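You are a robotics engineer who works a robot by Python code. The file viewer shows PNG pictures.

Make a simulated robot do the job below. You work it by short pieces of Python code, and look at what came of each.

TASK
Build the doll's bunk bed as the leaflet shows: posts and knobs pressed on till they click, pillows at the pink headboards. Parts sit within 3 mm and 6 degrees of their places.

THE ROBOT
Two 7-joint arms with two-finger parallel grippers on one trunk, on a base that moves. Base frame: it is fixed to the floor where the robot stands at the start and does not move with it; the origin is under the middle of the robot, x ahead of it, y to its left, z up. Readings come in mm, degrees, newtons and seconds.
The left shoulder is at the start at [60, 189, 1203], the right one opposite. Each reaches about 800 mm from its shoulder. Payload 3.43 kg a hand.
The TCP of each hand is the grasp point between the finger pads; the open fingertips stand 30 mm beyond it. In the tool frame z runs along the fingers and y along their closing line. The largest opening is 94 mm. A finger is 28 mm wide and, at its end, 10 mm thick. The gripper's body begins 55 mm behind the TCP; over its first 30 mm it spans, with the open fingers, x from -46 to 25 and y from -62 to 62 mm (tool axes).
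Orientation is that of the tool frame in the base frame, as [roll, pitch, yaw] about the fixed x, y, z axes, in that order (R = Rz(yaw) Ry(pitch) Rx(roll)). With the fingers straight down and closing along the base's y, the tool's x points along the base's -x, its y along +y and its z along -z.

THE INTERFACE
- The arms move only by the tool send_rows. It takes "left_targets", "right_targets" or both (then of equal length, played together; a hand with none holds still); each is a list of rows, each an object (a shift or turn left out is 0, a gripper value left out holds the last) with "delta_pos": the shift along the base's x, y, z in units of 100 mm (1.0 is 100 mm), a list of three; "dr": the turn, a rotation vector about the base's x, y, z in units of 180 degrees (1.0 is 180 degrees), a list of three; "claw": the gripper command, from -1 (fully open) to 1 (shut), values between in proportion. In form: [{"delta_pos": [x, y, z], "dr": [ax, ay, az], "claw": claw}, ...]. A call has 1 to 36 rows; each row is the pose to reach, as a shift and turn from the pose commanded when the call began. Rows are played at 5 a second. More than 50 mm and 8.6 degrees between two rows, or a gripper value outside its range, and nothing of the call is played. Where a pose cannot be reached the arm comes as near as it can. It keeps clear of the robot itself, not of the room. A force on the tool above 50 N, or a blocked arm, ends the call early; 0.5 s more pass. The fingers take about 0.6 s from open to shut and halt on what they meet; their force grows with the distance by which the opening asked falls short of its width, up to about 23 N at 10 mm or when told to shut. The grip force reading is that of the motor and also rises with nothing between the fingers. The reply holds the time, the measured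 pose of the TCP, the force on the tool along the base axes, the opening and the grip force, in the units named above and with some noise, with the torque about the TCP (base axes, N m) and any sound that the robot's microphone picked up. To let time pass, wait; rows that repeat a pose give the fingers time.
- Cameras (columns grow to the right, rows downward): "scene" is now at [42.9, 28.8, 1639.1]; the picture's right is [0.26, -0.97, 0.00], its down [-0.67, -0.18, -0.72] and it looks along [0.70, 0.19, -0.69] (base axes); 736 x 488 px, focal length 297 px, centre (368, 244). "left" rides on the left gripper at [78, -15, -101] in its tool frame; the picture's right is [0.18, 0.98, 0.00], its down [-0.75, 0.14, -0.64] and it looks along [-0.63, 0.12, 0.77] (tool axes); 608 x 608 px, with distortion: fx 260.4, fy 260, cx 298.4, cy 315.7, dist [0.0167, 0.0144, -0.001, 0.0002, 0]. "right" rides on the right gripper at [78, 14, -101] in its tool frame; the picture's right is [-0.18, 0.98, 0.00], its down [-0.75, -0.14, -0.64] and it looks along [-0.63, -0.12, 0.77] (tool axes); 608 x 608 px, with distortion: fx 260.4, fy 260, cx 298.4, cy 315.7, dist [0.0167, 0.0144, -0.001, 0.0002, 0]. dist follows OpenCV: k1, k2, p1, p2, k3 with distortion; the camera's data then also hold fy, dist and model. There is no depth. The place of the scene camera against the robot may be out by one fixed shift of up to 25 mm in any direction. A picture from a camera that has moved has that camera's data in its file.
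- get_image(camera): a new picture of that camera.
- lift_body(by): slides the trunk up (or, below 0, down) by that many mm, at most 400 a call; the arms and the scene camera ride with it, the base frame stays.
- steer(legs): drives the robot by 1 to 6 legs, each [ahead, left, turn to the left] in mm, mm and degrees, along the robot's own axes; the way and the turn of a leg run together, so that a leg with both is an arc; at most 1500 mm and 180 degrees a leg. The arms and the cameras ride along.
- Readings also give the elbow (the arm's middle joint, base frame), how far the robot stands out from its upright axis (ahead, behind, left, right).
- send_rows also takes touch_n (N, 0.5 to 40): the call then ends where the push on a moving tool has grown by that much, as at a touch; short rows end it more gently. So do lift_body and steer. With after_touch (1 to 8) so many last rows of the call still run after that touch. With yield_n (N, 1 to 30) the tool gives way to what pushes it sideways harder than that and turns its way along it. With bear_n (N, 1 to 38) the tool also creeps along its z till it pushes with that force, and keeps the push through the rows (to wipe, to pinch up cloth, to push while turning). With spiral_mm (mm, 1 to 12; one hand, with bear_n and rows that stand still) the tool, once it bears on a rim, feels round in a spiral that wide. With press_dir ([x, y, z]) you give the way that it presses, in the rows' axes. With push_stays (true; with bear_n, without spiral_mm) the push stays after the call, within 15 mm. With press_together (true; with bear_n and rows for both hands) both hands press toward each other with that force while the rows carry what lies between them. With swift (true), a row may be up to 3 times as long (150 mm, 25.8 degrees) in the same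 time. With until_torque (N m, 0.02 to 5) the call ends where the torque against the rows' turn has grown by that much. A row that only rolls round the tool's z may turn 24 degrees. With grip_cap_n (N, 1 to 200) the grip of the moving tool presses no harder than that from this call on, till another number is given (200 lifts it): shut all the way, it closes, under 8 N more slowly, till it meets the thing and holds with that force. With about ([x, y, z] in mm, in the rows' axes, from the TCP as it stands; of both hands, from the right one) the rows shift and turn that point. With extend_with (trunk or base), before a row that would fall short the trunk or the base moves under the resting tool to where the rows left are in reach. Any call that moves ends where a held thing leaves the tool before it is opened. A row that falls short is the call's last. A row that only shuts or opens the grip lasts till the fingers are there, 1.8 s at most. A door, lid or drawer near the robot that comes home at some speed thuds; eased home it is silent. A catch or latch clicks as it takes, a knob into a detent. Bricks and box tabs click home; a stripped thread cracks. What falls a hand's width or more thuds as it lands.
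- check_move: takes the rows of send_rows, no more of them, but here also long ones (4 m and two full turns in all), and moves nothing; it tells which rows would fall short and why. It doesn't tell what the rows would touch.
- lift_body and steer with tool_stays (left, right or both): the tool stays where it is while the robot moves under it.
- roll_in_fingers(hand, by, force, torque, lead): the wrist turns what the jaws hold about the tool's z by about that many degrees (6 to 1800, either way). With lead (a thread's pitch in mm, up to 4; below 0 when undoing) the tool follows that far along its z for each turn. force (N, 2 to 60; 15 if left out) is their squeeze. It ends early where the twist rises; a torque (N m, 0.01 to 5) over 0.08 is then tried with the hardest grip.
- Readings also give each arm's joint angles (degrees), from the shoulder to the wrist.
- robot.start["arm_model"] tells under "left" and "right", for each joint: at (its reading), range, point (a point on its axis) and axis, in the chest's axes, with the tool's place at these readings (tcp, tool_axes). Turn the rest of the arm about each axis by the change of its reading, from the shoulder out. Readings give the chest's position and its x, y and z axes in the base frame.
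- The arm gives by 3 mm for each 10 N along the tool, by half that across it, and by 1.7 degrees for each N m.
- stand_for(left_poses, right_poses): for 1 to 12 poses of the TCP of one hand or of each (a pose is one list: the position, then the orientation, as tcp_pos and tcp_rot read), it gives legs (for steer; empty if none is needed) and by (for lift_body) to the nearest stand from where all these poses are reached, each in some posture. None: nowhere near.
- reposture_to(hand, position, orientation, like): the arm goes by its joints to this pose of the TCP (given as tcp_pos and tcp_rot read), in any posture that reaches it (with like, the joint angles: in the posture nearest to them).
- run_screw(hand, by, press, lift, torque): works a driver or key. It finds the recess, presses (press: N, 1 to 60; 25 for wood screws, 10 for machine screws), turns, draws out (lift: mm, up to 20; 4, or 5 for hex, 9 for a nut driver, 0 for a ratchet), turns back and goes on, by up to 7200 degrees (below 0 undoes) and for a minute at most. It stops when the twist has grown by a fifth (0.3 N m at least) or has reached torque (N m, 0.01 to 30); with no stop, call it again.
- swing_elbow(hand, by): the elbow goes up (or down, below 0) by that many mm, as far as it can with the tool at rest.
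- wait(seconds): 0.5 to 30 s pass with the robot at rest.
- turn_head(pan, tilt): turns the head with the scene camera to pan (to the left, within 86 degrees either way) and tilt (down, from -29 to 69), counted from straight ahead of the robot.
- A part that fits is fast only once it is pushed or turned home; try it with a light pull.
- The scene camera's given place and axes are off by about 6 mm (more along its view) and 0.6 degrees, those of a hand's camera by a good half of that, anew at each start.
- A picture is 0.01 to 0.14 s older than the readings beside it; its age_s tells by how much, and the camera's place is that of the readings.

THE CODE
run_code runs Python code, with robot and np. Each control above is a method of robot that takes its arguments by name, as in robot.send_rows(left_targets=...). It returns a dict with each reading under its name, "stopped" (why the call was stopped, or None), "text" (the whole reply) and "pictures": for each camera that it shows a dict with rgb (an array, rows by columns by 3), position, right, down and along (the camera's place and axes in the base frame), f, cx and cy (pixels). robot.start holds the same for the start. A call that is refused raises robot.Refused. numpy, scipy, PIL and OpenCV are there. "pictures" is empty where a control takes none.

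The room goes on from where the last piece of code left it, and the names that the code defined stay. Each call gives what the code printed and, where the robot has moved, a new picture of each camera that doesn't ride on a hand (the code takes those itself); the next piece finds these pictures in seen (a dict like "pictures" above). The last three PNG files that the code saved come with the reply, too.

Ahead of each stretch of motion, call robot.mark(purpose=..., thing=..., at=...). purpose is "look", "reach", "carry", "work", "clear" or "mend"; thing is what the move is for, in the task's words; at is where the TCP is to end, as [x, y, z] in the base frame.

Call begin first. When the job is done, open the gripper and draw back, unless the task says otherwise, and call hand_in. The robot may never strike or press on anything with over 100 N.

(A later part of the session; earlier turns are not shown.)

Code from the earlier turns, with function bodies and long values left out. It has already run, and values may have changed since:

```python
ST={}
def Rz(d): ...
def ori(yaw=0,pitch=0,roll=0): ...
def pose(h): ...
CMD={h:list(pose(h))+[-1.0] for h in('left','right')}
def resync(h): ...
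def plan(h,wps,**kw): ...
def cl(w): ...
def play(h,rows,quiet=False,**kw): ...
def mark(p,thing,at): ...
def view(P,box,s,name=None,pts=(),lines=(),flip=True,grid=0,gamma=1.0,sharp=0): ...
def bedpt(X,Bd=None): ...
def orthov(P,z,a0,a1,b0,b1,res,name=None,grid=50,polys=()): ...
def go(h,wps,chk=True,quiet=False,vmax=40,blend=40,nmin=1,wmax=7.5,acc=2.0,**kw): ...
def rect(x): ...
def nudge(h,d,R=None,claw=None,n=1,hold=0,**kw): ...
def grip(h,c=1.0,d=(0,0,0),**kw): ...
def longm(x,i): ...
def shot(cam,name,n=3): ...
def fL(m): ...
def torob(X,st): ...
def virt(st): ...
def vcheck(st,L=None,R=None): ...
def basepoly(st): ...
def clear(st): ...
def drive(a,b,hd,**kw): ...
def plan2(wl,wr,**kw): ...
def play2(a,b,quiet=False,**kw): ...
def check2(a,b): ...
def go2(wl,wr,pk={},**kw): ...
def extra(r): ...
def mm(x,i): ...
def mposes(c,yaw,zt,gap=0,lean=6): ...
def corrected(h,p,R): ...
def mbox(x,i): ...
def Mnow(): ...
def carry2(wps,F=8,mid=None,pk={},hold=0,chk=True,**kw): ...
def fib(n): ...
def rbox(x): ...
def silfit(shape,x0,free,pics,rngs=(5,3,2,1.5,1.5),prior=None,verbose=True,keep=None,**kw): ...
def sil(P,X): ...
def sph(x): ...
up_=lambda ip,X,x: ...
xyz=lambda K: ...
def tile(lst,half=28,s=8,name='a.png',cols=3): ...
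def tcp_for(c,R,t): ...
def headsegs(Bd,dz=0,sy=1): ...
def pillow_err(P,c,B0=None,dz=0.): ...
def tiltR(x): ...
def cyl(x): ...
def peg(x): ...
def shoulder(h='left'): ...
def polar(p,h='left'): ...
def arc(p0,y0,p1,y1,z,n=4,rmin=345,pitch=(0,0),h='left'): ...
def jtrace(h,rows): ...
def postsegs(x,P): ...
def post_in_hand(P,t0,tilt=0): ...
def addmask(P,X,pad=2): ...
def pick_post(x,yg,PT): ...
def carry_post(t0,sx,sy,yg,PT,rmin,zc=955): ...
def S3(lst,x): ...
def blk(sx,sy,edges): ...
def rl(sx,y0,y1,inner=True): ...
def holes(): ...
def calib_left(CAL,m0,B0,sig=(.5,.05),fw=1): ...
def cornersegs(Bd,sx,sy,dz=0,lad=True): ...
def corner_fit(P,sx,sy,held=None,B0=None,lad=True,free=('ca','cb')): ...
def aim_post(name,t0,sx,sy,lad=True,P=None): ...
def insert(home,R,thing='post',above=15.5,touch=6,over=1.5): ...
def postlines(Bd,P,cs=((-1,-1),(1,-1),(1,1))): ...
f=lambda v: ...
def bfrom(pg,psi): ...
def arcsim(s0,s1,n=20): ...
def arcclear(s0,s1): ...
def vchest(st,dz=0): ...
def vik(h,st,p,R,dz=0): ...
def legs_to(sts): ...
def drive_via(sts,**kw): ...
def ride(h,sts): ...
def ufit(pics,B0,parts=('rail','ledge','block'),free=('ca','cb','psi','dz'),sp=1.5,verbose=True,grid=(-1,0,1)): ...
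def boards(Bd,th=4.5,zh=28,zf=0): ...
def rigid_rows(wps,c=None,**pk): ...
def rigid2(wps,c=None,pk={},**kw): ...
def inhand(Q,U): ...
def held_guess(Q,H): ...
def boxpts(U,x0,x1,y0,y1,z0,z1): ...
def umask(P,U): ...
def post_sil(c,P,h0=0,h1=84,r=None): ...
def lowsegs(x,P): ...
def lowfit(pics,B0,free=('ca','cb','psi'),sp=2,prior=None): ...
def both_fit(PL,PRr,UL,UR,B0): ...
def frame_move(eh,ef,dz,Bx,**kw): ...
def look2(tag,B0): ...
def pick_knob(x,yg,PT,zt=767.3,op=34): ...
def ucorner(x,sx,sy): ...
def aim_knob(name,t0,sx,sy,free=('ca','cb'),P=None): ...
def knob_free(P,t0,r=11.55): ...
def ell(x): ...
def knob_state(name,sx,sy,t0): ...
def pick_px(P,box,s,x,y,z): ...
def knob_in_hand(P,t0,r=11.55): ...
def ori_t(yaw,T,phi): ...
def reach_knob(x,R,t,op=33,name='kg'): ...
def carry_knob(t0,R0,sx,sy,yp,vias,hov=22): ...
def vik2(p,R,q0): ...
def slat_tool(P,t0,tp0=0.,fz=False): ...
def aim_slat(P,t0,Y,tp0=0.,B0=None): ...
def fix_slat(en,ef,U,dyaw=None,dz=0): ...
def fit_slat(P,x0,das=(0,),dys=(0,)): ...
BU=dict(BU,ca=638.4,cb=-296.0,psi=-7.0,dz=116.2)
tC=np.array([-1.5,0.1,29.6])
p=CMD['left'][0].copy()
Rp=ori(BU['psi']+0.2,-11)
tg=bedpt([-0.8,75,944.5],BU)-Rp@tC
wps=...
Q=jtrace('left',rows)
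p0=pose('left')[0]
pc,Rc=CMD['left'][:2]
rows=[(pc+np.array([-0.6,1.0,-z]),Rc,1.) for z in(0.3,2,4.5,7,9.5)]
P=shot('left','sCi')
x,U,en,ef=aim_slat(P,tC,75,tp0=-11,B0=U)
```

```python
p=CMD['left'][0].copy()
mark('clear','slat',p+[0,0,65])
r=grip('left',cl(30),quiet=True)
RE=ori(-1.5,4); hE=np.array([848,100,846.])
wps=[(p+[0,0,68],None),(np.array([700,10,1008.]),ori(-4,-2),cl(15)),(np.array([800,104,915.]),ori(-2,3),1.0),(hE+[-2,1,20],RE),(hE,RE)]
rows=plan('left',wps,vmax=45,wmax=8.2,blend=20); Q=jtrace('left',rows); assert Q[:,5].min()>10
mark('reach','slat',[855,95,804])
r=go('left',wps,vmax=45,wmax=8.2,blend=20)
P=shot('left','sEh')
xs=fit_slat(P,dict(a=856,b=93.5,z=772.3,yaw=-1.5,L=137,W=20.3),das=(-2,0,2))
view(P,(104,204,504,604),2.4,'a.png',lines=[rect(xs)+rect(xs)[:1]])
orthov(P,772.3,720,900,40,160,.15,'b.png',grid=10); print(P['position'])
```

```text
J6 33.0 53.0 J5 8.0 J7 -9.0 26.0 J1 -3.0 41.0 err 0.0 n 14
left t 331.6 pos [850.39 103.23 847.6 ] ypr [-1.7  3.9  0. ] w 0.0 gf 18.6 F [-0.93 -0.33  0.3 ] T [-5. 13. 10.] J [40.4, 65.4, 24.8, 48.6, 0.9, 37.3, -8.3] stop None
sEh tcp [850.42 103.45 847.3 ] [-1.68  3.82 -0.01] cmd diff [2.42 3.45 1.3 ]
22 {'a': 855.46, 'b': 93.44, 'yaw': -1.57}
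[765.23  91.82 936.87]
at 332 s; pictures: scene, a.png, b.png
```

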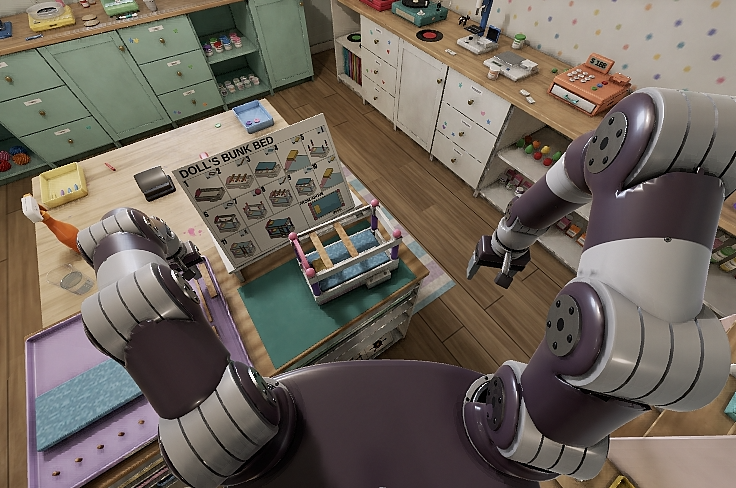

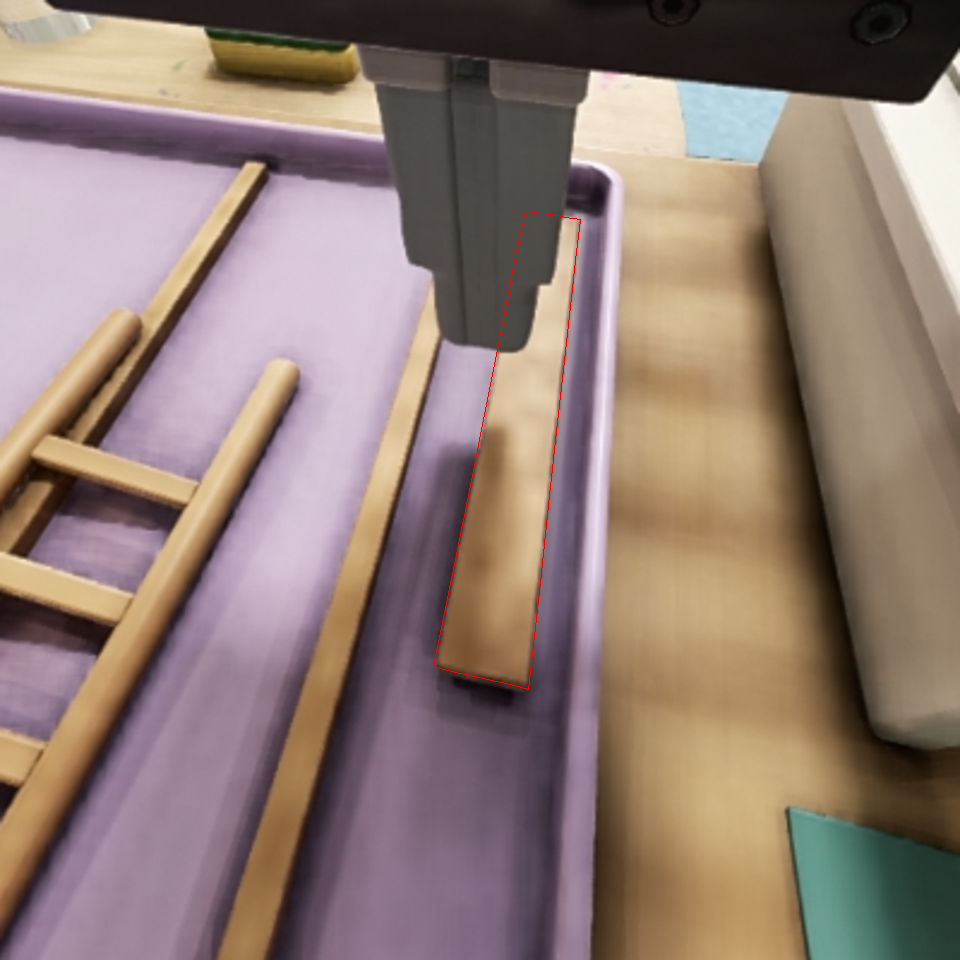

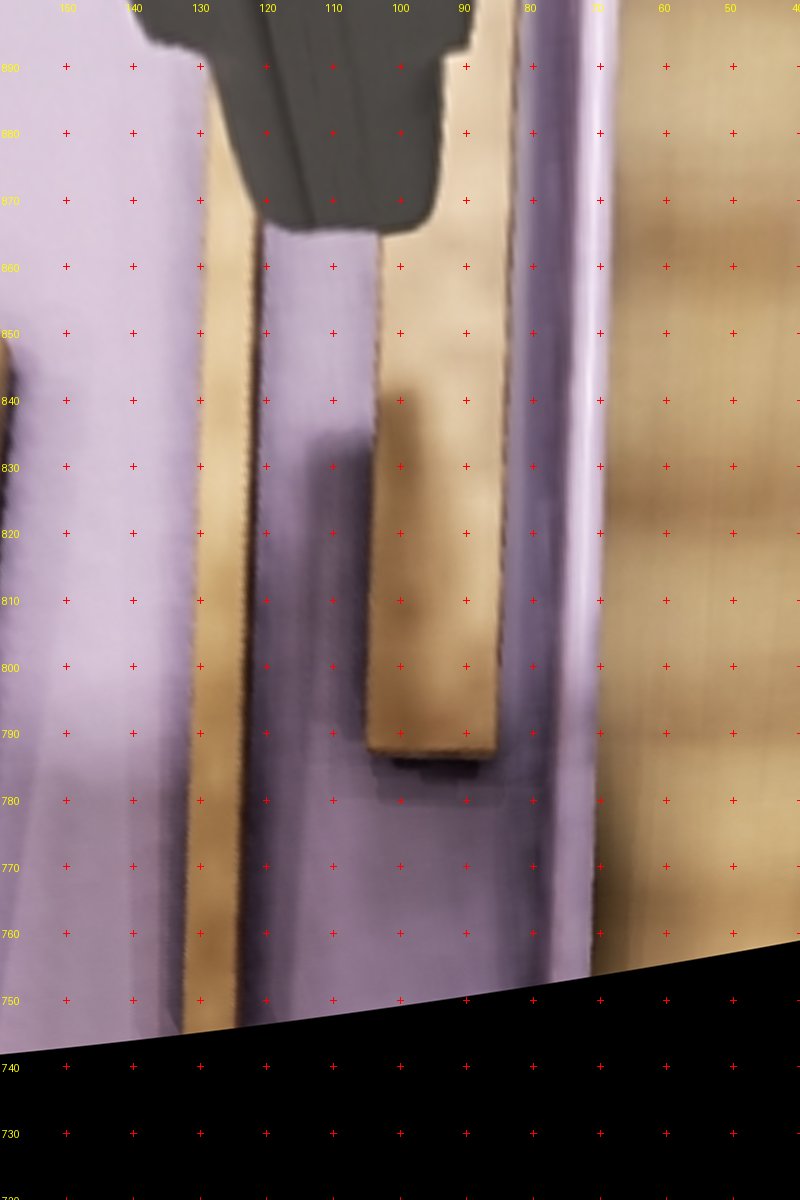

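```python
g=np.array([853,92.5,804.]); pc,Rc=corrected('left',g,RE); pc=g+0.6*(pc-g)
mark('reach','slat',g)
r=go('left',[(pc+[0,0,2.5],Rc)],vmax=16,quiet=True); print(pose('left')[0]-g)
pc,Rc=CMD['left'][:2]
r=play('left',[(pc,Rc,1.)]*3,bear_n=4); p1=pose('left')[0]
if ST['left_ft_force'][2]>1.5:
    mark('work','slat',p1+[0,6.3,0]); pc,Rc=CMD['left'][:2]; w=Rz(-1.5)[:,1]
    r=play('left',[(pc+w*s,Rc,1.) for s in(2,4.3,6.5,6.5)],bear_n=4); print(pose('left')[0]-p1)
P=shot('left','sEd')
xs2=fit_slat(P,dict(xs,b=xs['b']+pose('left')[0][1]-p1[1]),das=(-4,-2,0,2))
orthov(P,772.3,720,900,40,160,.15,'b.png',grid=10,polys=[rect(xs2)+rect(xs2)[:1]]); print(P['position'])
```

```text
[0.55 0.   2.1 ]
left t 334.4 pos [855.03  92.34 804.3 ] ypr [-1.6  4.   0.1] w 0.0 gf 17.9 F [-1.34 -0.02  3.8 ] T [ -6. 103.   0.] J [39.1, 74.9, 21.9, 42.1, 0.7, 37.1, -6.9] stop None
left t 335.4 pos [855.44  97.58 805.5 ] ypr [-1.6  4.   0. ] w 0.0 gf 18.1 F [-0.6  -1.49  4.1 ] T [-33.  93.  20.] J [39.8, 75.1, 21.7, 41.9, 1.0, 37.2, -7.8] stop None
[0.41 5.24 1.2 ]
sEd tcp [855.34  97.39 805.3 ] [-1.64  3.99 -0.03] cmd diff [-0.1  -0.19 -0.2 ]
27 {'a': 856.41, 'b': 99.07, 'yaw': -1.41}
[769.9   85.73 894.63]
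at 335 s; pictures: scene, b.png
```

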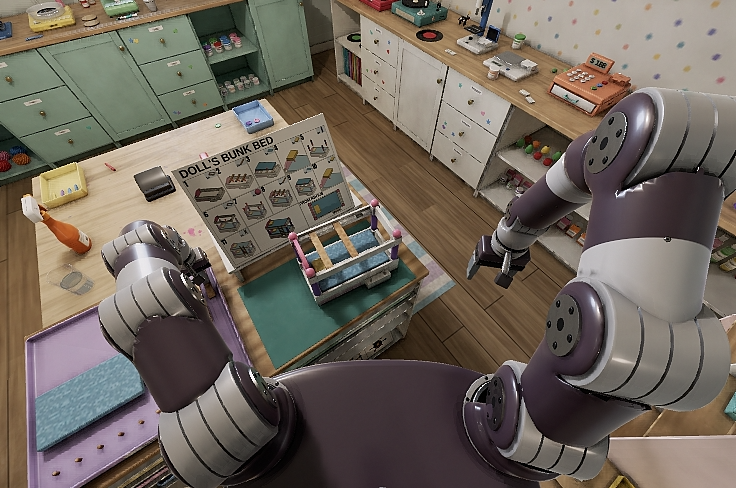

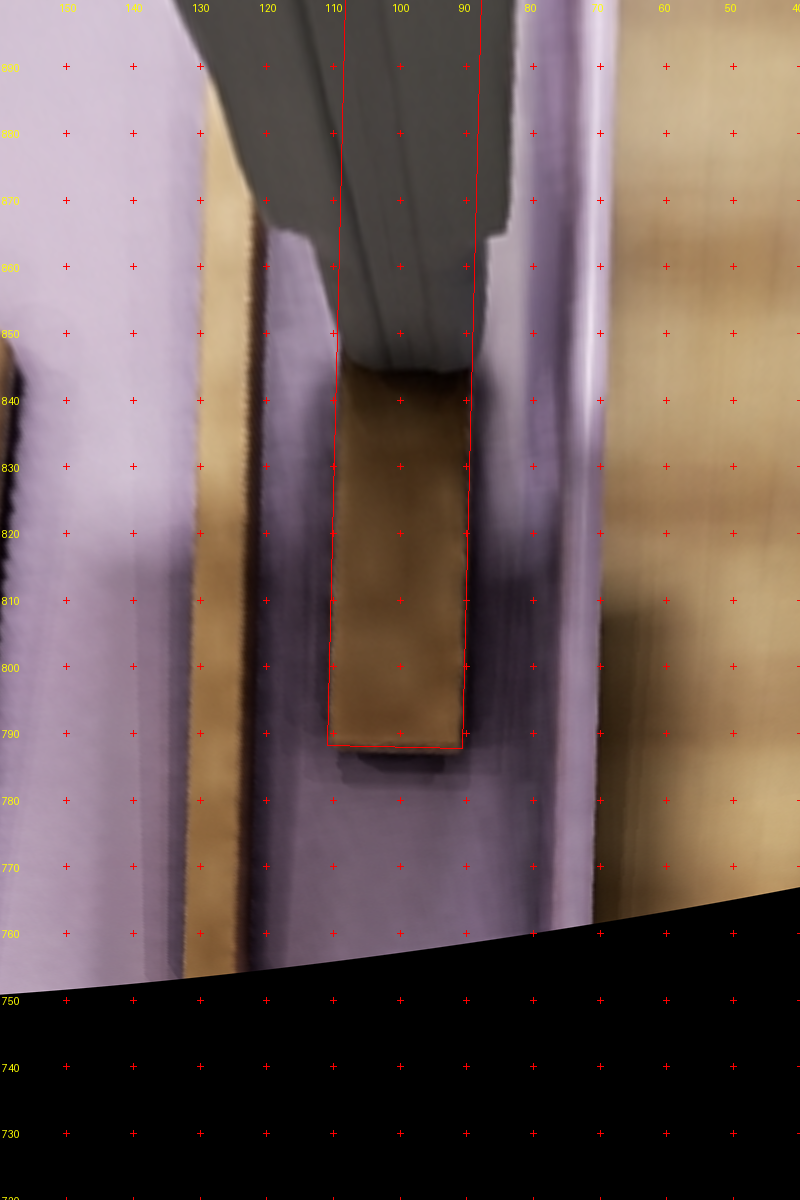

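```python
p1=pose('left')[0]; resync('left'); pc,Rc=CMD['left'][:2]
d=np.array([-0.5,xs2['b']+0.2-P['tcpc'][0][1],0]); print(d)
mark('reach','slat',p1+d-[0,0,4.5])
r=play('left',[(pc+d*.3+[0,0,4],Rc,1.),(pc+d+[0,0,5],Rc,cl(23.8)),(pc+d+[0,0,3.5],Rc,cl(23.8)),(pc+d+[0,0,3],Rc,cl(23.8))])
P=shot('left','sEf'); xs4=fit_slat(P,xs2); p,R=P['tcpc']; t=R.T@(xyz(xs4)-p); print('slat in tool',t)
view(P,(204,244,424,464),4.2,'a.png',gamma=.8,lines=[rect(xs4)+rect(xs4)[:1]])
```

```text
[-0.5   1.88  0.  ]
left t 336.7 pos [852.62 100.72 806.  ] ypr [-1.7  3.9 -0. ] w 24.3 gf 0.1 F [-0.62 -0.59 -0.9 ] T [-4. -9.  0.] J [40.1, 74.3, 22.2, 42.6, 0.9, 36.9, -8.1] stop None
sEf tcp [852.83 100.52 806.01] [-1.71  3.94 -0.04] cmd diff [-2.11  1.06 -2.49]
37 {'a': 855.41, 'b': 99.24, 'yaw': -1.53}
slat in tool [-0.3  -1.18 33.81]
at 337 s; pictures: scene, a.png
```

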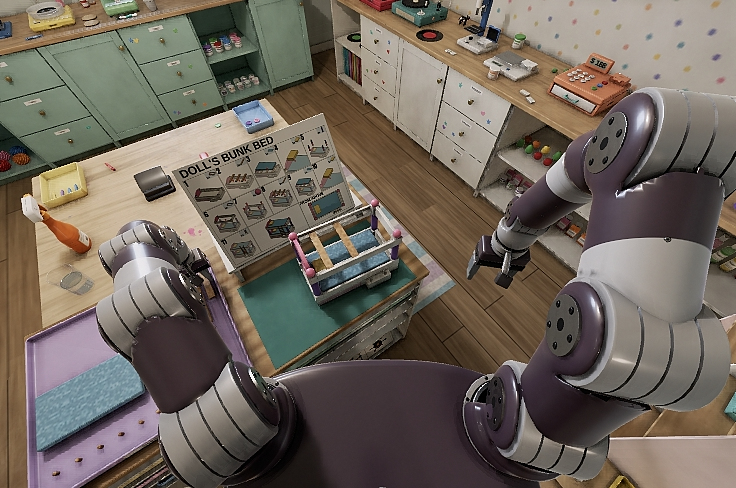

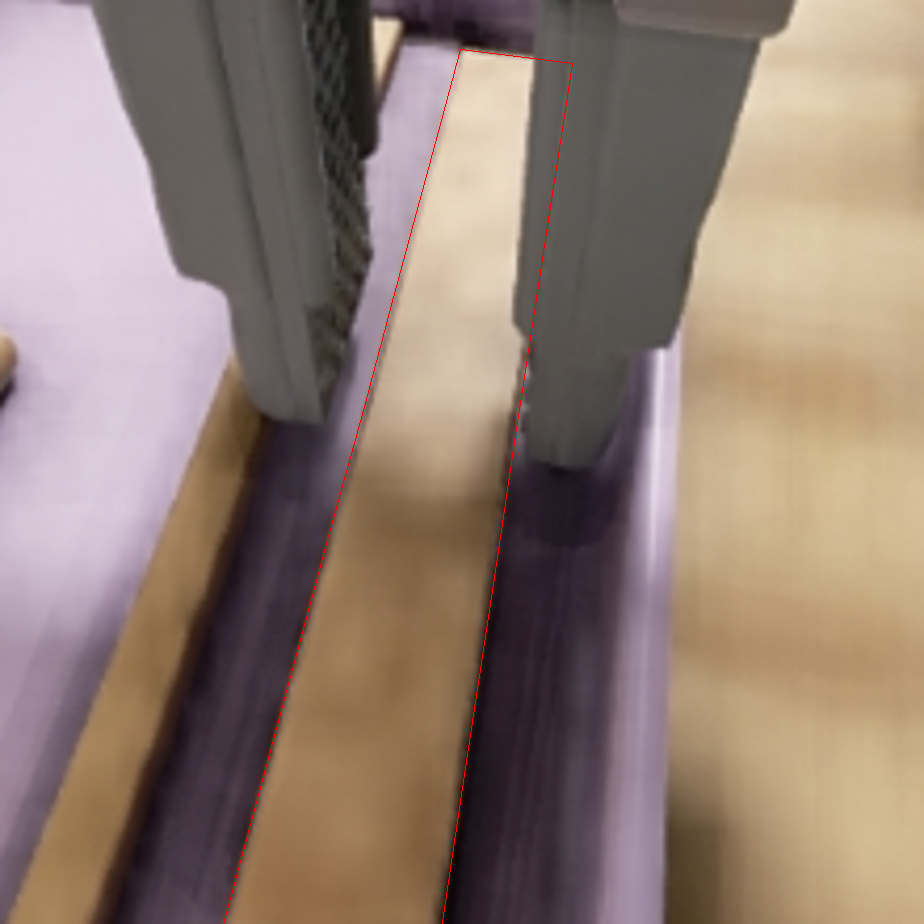

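```python
pc,Rc,c0=CMD['left']
r=play('left',[(pc+np.array([0,-0.9,-z]),Rc,c0) for z in(1.0,4.5,7.5)])
p=pose('left')[0]
if p[2]<802.2:
    r=grip('left',1.0)
P=shot('left','sEg'); p,R=P['tcpc']
xs5=fit_slat(P,dict(xs4,z=772.8)); tE=R.T@(xyz(xs5)-p); print(tE)
xE,ne,fe,S_=slat_tool(P,tE,tp0=4); print(ne,fe)
view(P,(154,244,494,584),2.8,'a.png',gamma=.8,lines=[list(s) for s in S_])
```

```text
left t 337.5 pos [852.67 100.14 804.6 ] ypr [-1.7  3.9  0.4] w 24.3 gf 0.8 F [-2.47  0.86 11.7 ] T [310. 184.  20.] J [39.8, 75.5, 21.5, 41.7, 0.2, 37.3, -7.2] stop None
sEg tcp [852.87 100.11 804.54] [-1.7   3.96  0.4 ] cmd diff [-2.07  1.55  3.54]
34 {'a': 855.41, 'b': 99.42, 'yaw': -1.57}
[-0.36 -0.83 31.84]
slat 97 {'x': 0.53, 'y': -0.65, 'z': np.float64(31.84), 'yw': -0.03, 'tp': 3.17, 'W': 19.93}
[786.31 101.59 771.81] [922.74  97.67 773.67]
at 337 s; pictures: scene, a.png
```

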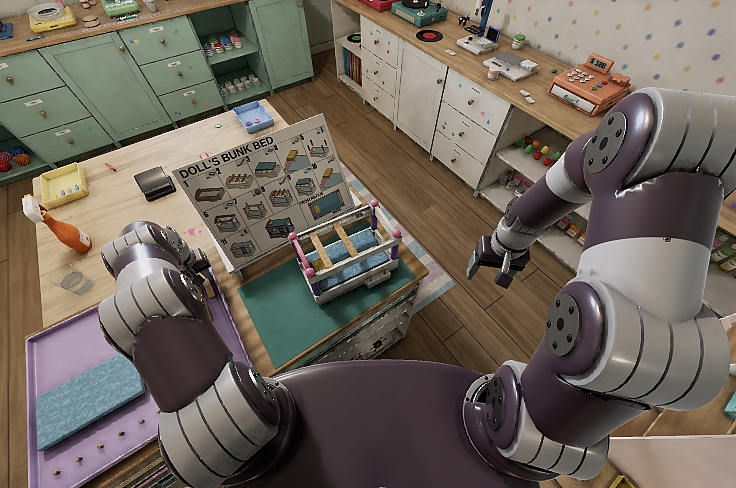

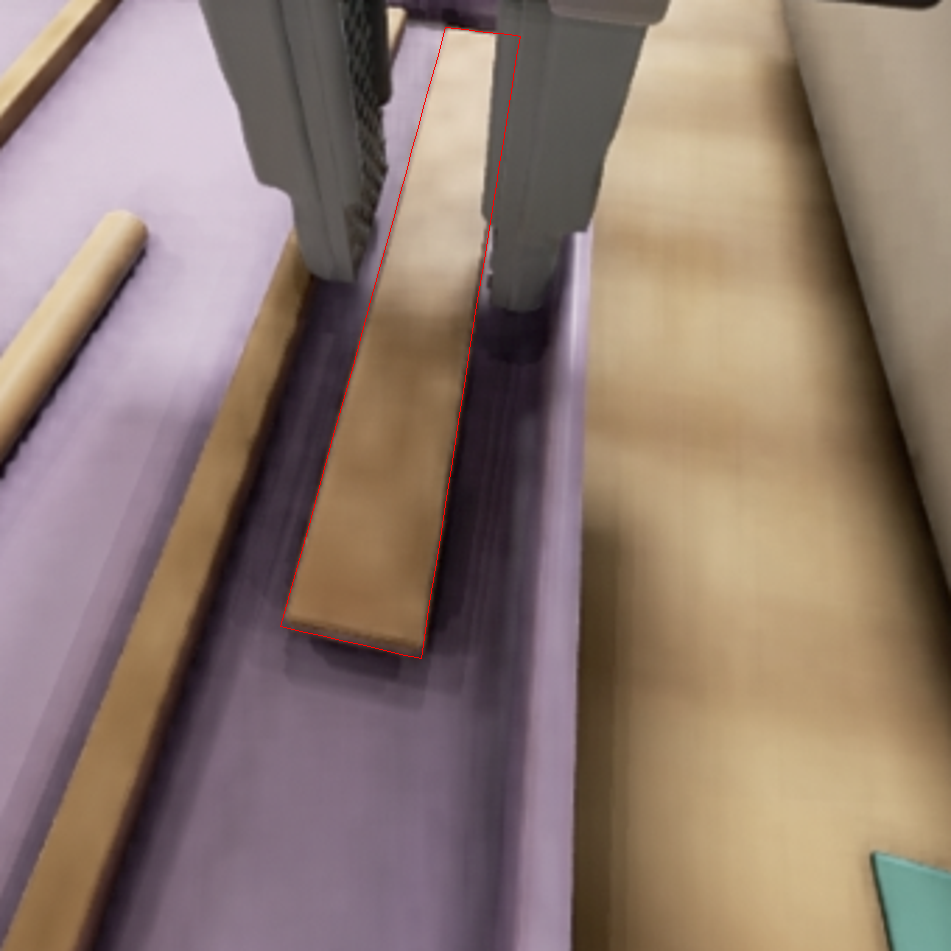

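```python
pc,Rc,c0=CMD['left']; print(pc)
mark('mend','slat',[852.7,98.8,800.3])
r=play('left',[(pc+np.array([-0.5,0,5.5]),Rc,c0),(pc+np.array([-0.5,-0.9,6]),Rc,c0),(pc+np.array([-0.5,-0.9,6]),Rc,c0)])
p=pose('left')[0]
P=shot('left','sEi'); xs5=fit_slat(P,dict(xs4,z=772.8)); p,R=P['tcpc']; print(R.T@(xyz(xs5)-p))
```

```text
[854.94  98.56 801.  ]
left t 338.2 pos [853.99  98.95 803.6 ] ypr [-1.7  4.   0. ] w 24.1 gf 0.1 F [-0.23  0.22  0.4 ] T [-36.  17. -30.] J [39.8, 74.9, 21.8, 42.2, 0.7, 37.1, -7.7] stop None
sEi tcp [854.24  99.13 803.74] [-1.68  3.95  0.08] cmd diff [-0.21  1.47 -3.26]
34 {'a': 855.79, 'b': 99.85, 'yaw': -1.67}
[ 0.6   0.72 30.98]
at 338 s; pictures: scene
```

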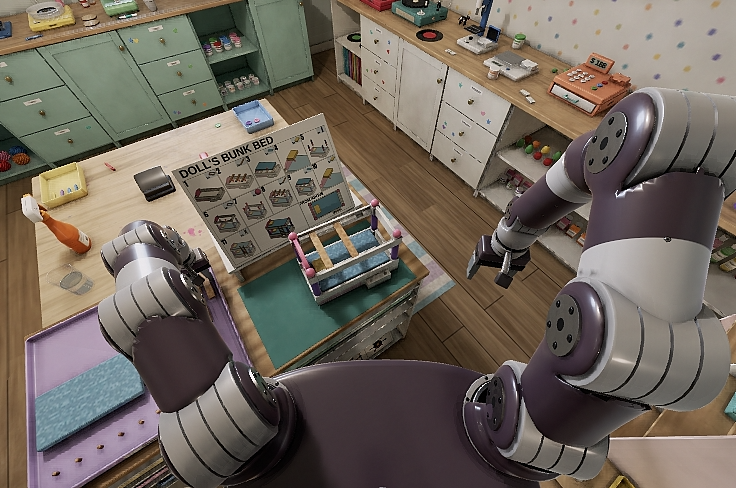

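```python
mark('reach','slat',[854,99,800.3])
r=nudge('left',[0,0,-4.2],n=2)
p=pose('left')[0]
if p[2]<802.3:
    r=grip('left',1.0)
P=shot('left','sEj'); p,R=P['tcpc']
xs5=fit_slat(P,dict(xs4,z=773.0)); tE=R.T@(xyz(xs5)-p); print(tE)
xE,ne,fe,S_=slat_tool(P,tE,tp0=4); print(ne,fe)
view(P,(154,244,494,584),2.8,'a.png',gamma=.8,lines=[list(s) for s in S_])
```

```text
left t 339.0 pos [852.86  99.38 800.4 ] ypr [-1.8  4.  -0.1] w 24.1 gf 0.1 F [ 0.58 -0.17 -0.9 ] T [-9. 27. 20.] J [39.9, 75.5, 21.8, 41.9, 0.9, 36.8, -7.9] stop None
left t 339.5 pos [852.9   99.92 800.2 ] ypr [-1.7  3.8 -0.1] w 19.1 gf 22.6 F [-0.31 -0.41  0.6 ] T [-41.  53.   0.] J [39.9, 75.8, 21.6, 41.6, 0.9, 37.1, -7.9] stop None
sEj tcp [852.78  99.68 799.67] [-1.72  3.76 -0.11] cmd diff [-1.66  2.02 -3.13]
31 {'a': 854.8, 'b': 99.48, 'yaw': -1.95}
[-0.28 -0.09 26.75]
slat 85 {'x': -0.09, 'y': 0.04, 'z': np.float64(26.75), 'yw': 0.26, 'tp': 3.48, 'W': 19.88}
[786.41 101.98 772.66] [922.83  97.26 773.32]
at 340 s; pictures: scene, a.png
```

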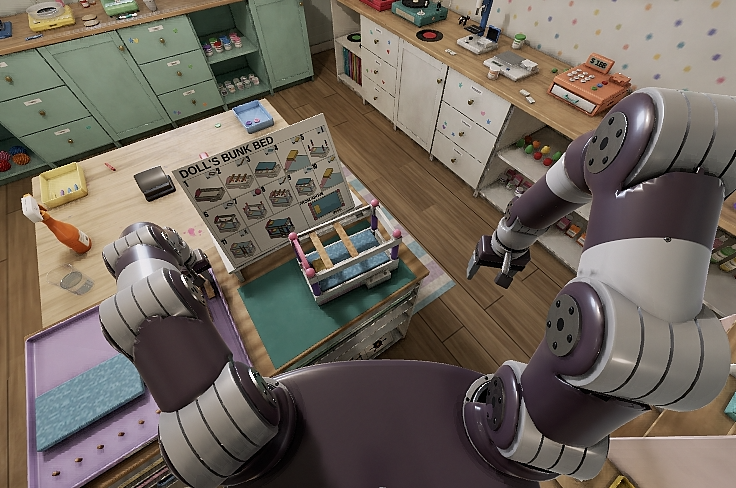

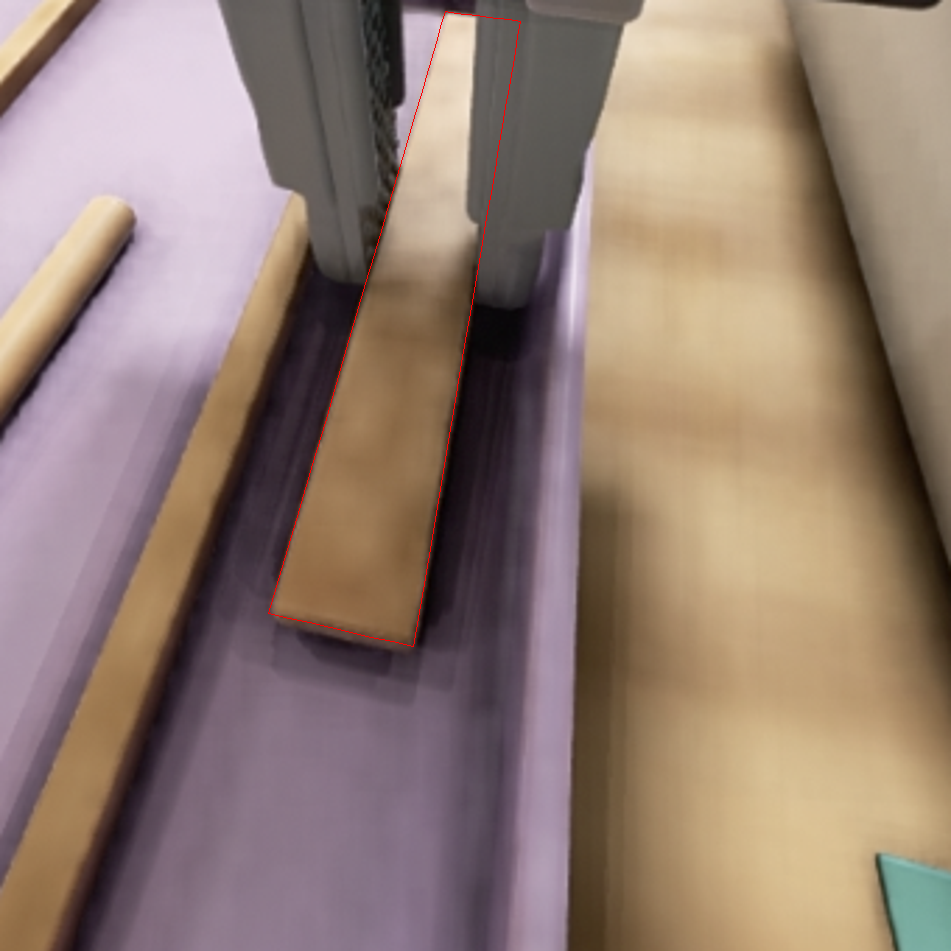

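```python
tE=np.array([0,0,26.7]); p=CMD['left'][0].copy(); Rp=ori(BU['psi']+0.2,4); tg=bedpt([-0.9,-75,944.0],BU)-Rp@tE
wps=[(p+[-2,1,48],None),(np.array([750,80,960.]),ori(-3,4)),(np.array([690,-70,1018.]),ori(-5,4)),(np.array([645,-290,1018.]),Rp),(np.r_[tg[:2],1008],Rp),(tg,None)]
rows=plan('left',wps,vmax=45,wmax=8.2,blend=22); Q=jtrace('left',rows); assert Q[:,5].min()>10
mark('carry','slat',tg-[0,0,21]); r=go('left',wps,vmax=45,wmax=8.2,blend=22)
P=shot('left','sEa'); x,U,en,ef=aim_slat(P,tE,-75,tp0=3.6)
view(P,(104,204,504,604),2.4,'b.png',gamma=.8)
```

```text
J6 27.0 48.0 J5 4.0 J7 -8.0 52.0 J1 -22.0 40.0 err 0.0 n 18
left t 343.5 pos [ 624.85 -371.63  967.4 ] ypr [-6.6  4.   0.1] w 19.1 gf 22.7 F [-0.04 -0.31  2.9 ] T [ 33. 184.  20.] J [-21.8, 47.2, 25.1, 59.1, -4.2, 46.1, 52.5] stop None
sEa tcp [ 624.75 -371.58  967.31] [-6.57  3.93  0.11] cmd diff [-1.77 -1.47 -3.32]
slat 87 {'x': 0.75, 'y': -0.02, 'z': np.float64(26.7), 'yw': 0.18, 'tp': 3.53, 'W': 19.86}
[211, 211, 211, 211, 206, 175, 101, 97, 97] {'ca': 637.99, 'cb': -296.97, 'psi': -7.03, 'dz': 115.23}
near end [-2.93 -0.96  7.41] far end [-2.94 -0.3   8.38]
at 344 s; pictures: scene, a.png, b.png
```

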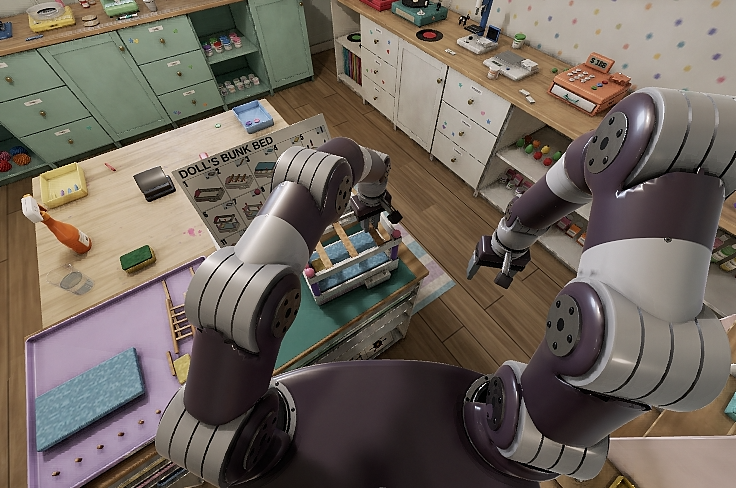

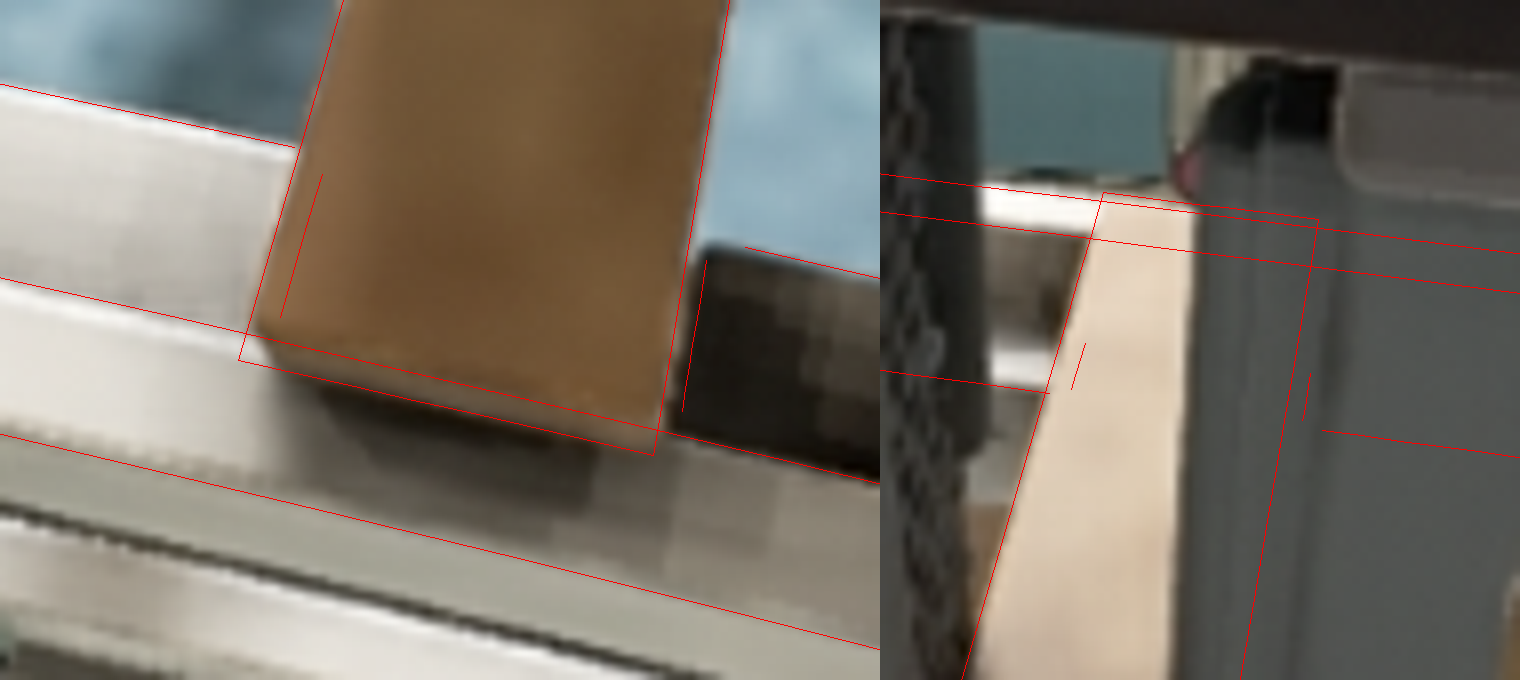

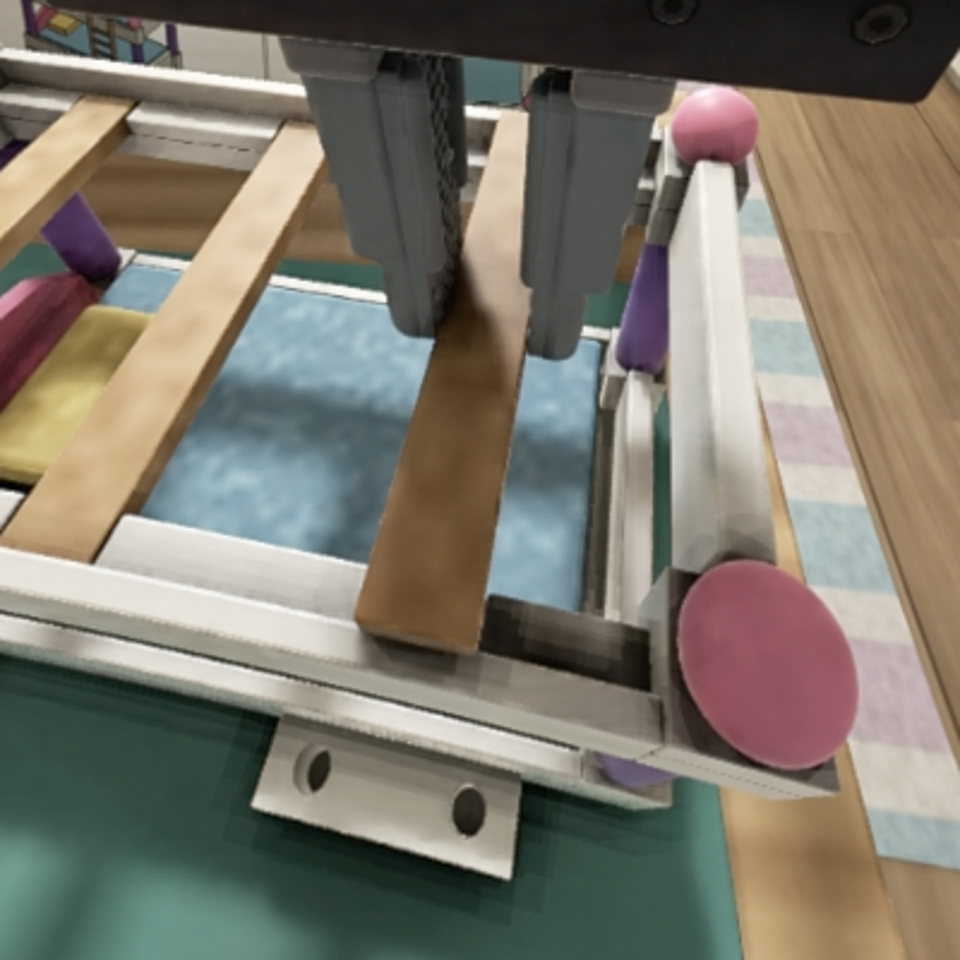

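```python
p0=pose('left')[0]; pc,Rc=CMD['left'][:2]; Rn=Rz(-0.25)@Rc
r=play('left',[(pc+np.array([0.8,0.3,1.0]),Rn,1.),(pc+np.array([1.5,0.5,0.5]),Rn,1.),(pc+np.array([1.5,0.5,0]),Rn,1.)]); print(pose('left')[0]-p0)
P=shot('left','sEb'); x,U,en,ef=aim_slat(P,tE,-75,tp0=3.6,B0=U)
```

```text
left t 345.0 pos [ 626.88 -369.73  967.7 ] ypr [-7.   4.3 -0.1] w 19.1 gf 23.1 F [-0.26 -0.32 -0.9 ] T [-5. 36. 40.] J [-21.6, 46.7, 25.4, 59.6, -4.5, 45.4, 51.9] stop None
[2.03 1.91 0.3 ]
sEb tcp [ 627.04 -369.7   967.25] [-7.07  4.3  -0.1 ] cmd diff [-0.97 -0.09 -3.39]
slat 89 {'x': 0.69, 'y': -0.01, 'z': np.float64(26.7), 'yw': 0.15, 'tp': 3.6, 'W': 19.89}
[217, 216, 216, 216, 216, 211, 151, 150, 149] {'ca': 638.77, 'cb': -296.75, 'psi': -7.05, 'dz': 115.66}
near end [-1.36  1.31  6.58] far end [-1.37  0.89  8.24]
at 345 s; pictures: scene, a.png
```

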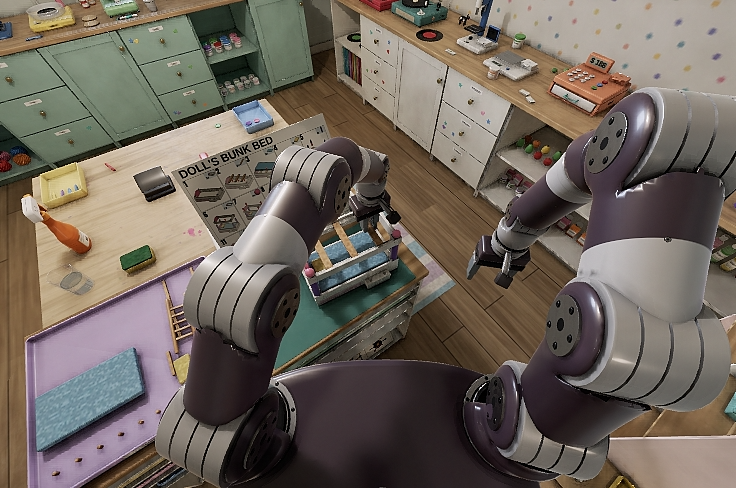

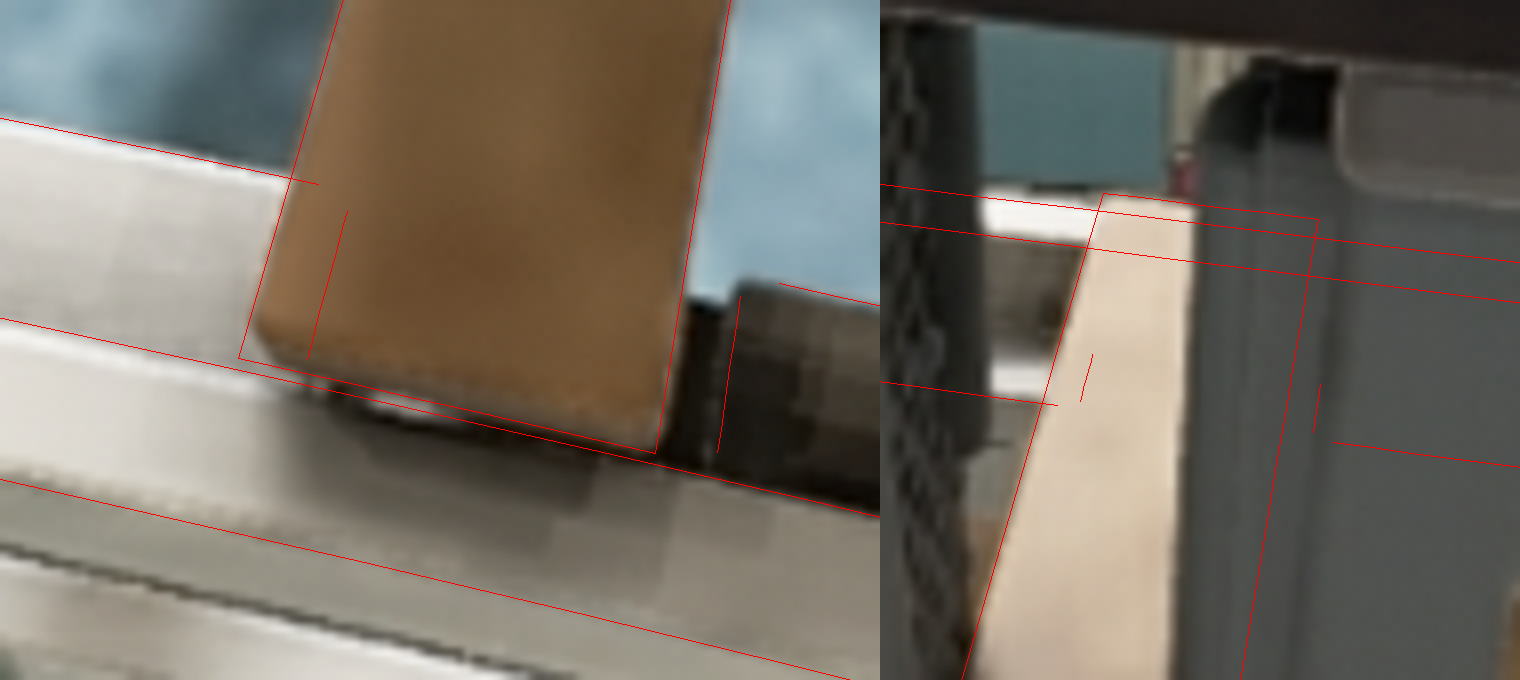

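```python
p0=pose('left')[0]; pc,Rc=CMD['left'][:2]
rows=[(pc+np.array([0.0,-0.7*min(1,z/5),-z]),Rc,1.) for z in(2.5,5.5,8.5,11)]
r=play('left',rows,touch_n=3); print(pose('left')[0]-p0)
P=shot('left','sEc'); x,U,en,ef=aim_slat(P,tE,-75,tp0=3.6,B0=U)
```

```text
left t 346.1 pos [ 626.67 -367.85  957.1 ] ypr [-7.1  4.4 -0.2] w 19.1 gf 23.7 F [1.11 0.24 1.7 ] T [  -7. -107.   10.] J [-21.6, 47.6, 25.9, 59.4, -4.7, 44.2, 52.2] stop None
[ -0.21   1.88 -10.6 ]
sEc tcp [ 626.88 -367.81  957.2 ] [-7.1   4.4  -0.15] cmd diff [-1.13  2.5  -2.43]
slat 93 {'x': -0.81, 'y': 0.05, 'z': np.float64(26.7), 'yw': -0.09, 'tp': 4.66, 'W': 19.69}
[161, 161, 161, 160, 153, 76, 62, 61, 60] {'ca': 638.03, 'cb': -295.16, 'psi': -7.06, 'dz': 115.15}
near end [ 0.72  1.47 -1.7 ] far end [ 0.72  1.54 -2.32]
at 346 s; pictures: scene, a.png
```

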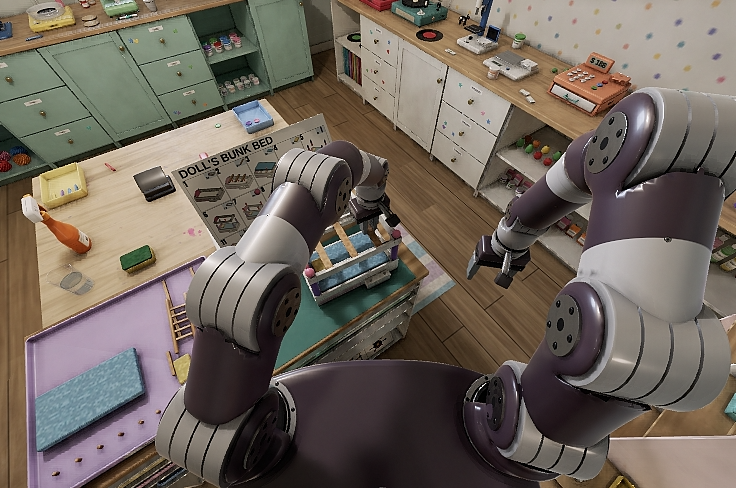

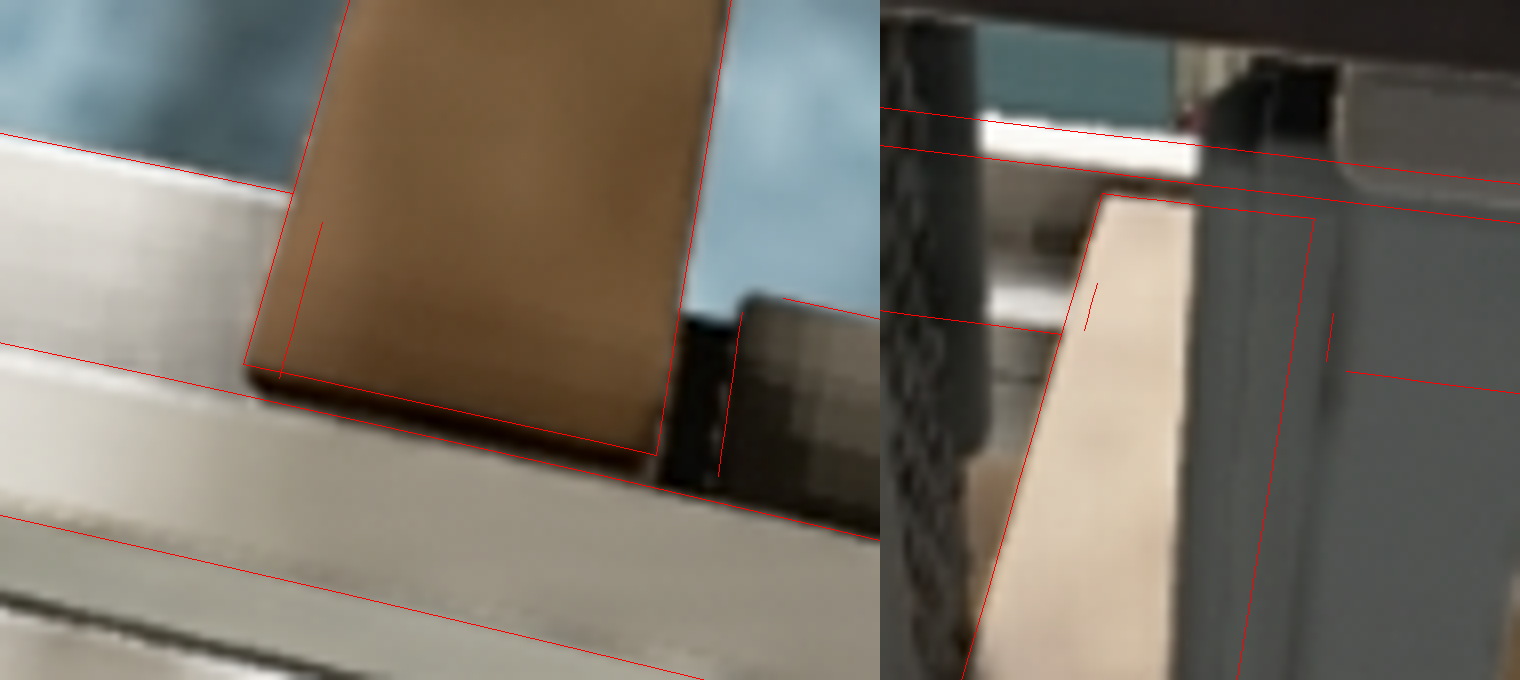

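```python
p0=pose('left')[0]; pc,Rc=CMD['left'][:2]
r=play('left',[(pc+np.array([-0.1,-0.8,0.8]),Rc,1.),(pc+np.array([-0.2,-1.3,0.5]),Rc,1.),(pc+np.array([-0.2,-1.3,0]),Rc,1.)]); d=pose('left')[0]-p0; print(d)
e=1.5+d[1]
pc,Rc=CMD['left'][:2]
if abs(e)<1.3:
    r=play('left',[(pc+np.array([0,-e*.7,-z]),Rc,1.) for z in(2.5,5,7.5,10)],touch_n=3.5); print(pose('left')[0]-p0)
P=shot('left','sEk'); x,U,en,ef=aim_slat(P,tE,-75,tp0=4,B0=U)
```

```text
left t 347.1 pos [ 626.96 -369.32  957.7 ] ypr [-7.1  4.3 -0.1] w 19.1 gf 22.6 F [ 0.   -0.22  0.1 ] T [-13.  -5. -30.] J [-21.6, 48.1, 25.6, 58.9, -4.5, 44.6, 52.1] stop None
[ 0.29 -1.47  0.6 ]
left t 348.6 pos [ 625.28 -370.51  951.2 ] ypr [-7.1  4.4 -0.1] w 19.1 gf 23.2 F [ 0.   -0.22  0.  ] T [ 14. -40. -20.] J [-21.7, 48.7, 25.8, 58.7, -4.8, 43.9, 52.4] stop stopped in row 4 (left hand): the force on the tool changed by as much as was asked; the commanded pose now lies on the row's line, as far along as the tool got
  >> stopped in row 4 (left hand): the force on the tool changed by as much as was asked; the commanded pose now lies on the row's line, as far along as the tool got
[-1.39 -2.66 -5.9 ]
sEk tcp [ 625.76 -369.78  950.99] [-7.11  4.35 -0.06] cmd diff [ 0.48  0.73 -0.21]
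slat 92 {'x': -1.12, 'y': 0.02, 'z': np.float64(26.7), 'yw': -0.12, 'tp': 5.23, 'W': 19.58}
[153, 152, 151, 147, 115, 114, 83, 82, 70] {'ca': 637.55, 'cb': -295.42, 'psi': -7.08, 'dz': 115.89}
near end [ 0.62 -0.36 -7.88] far end [ 0.6  -0.15 -9.99]
at 349 s; pictures: scene, a.png
```

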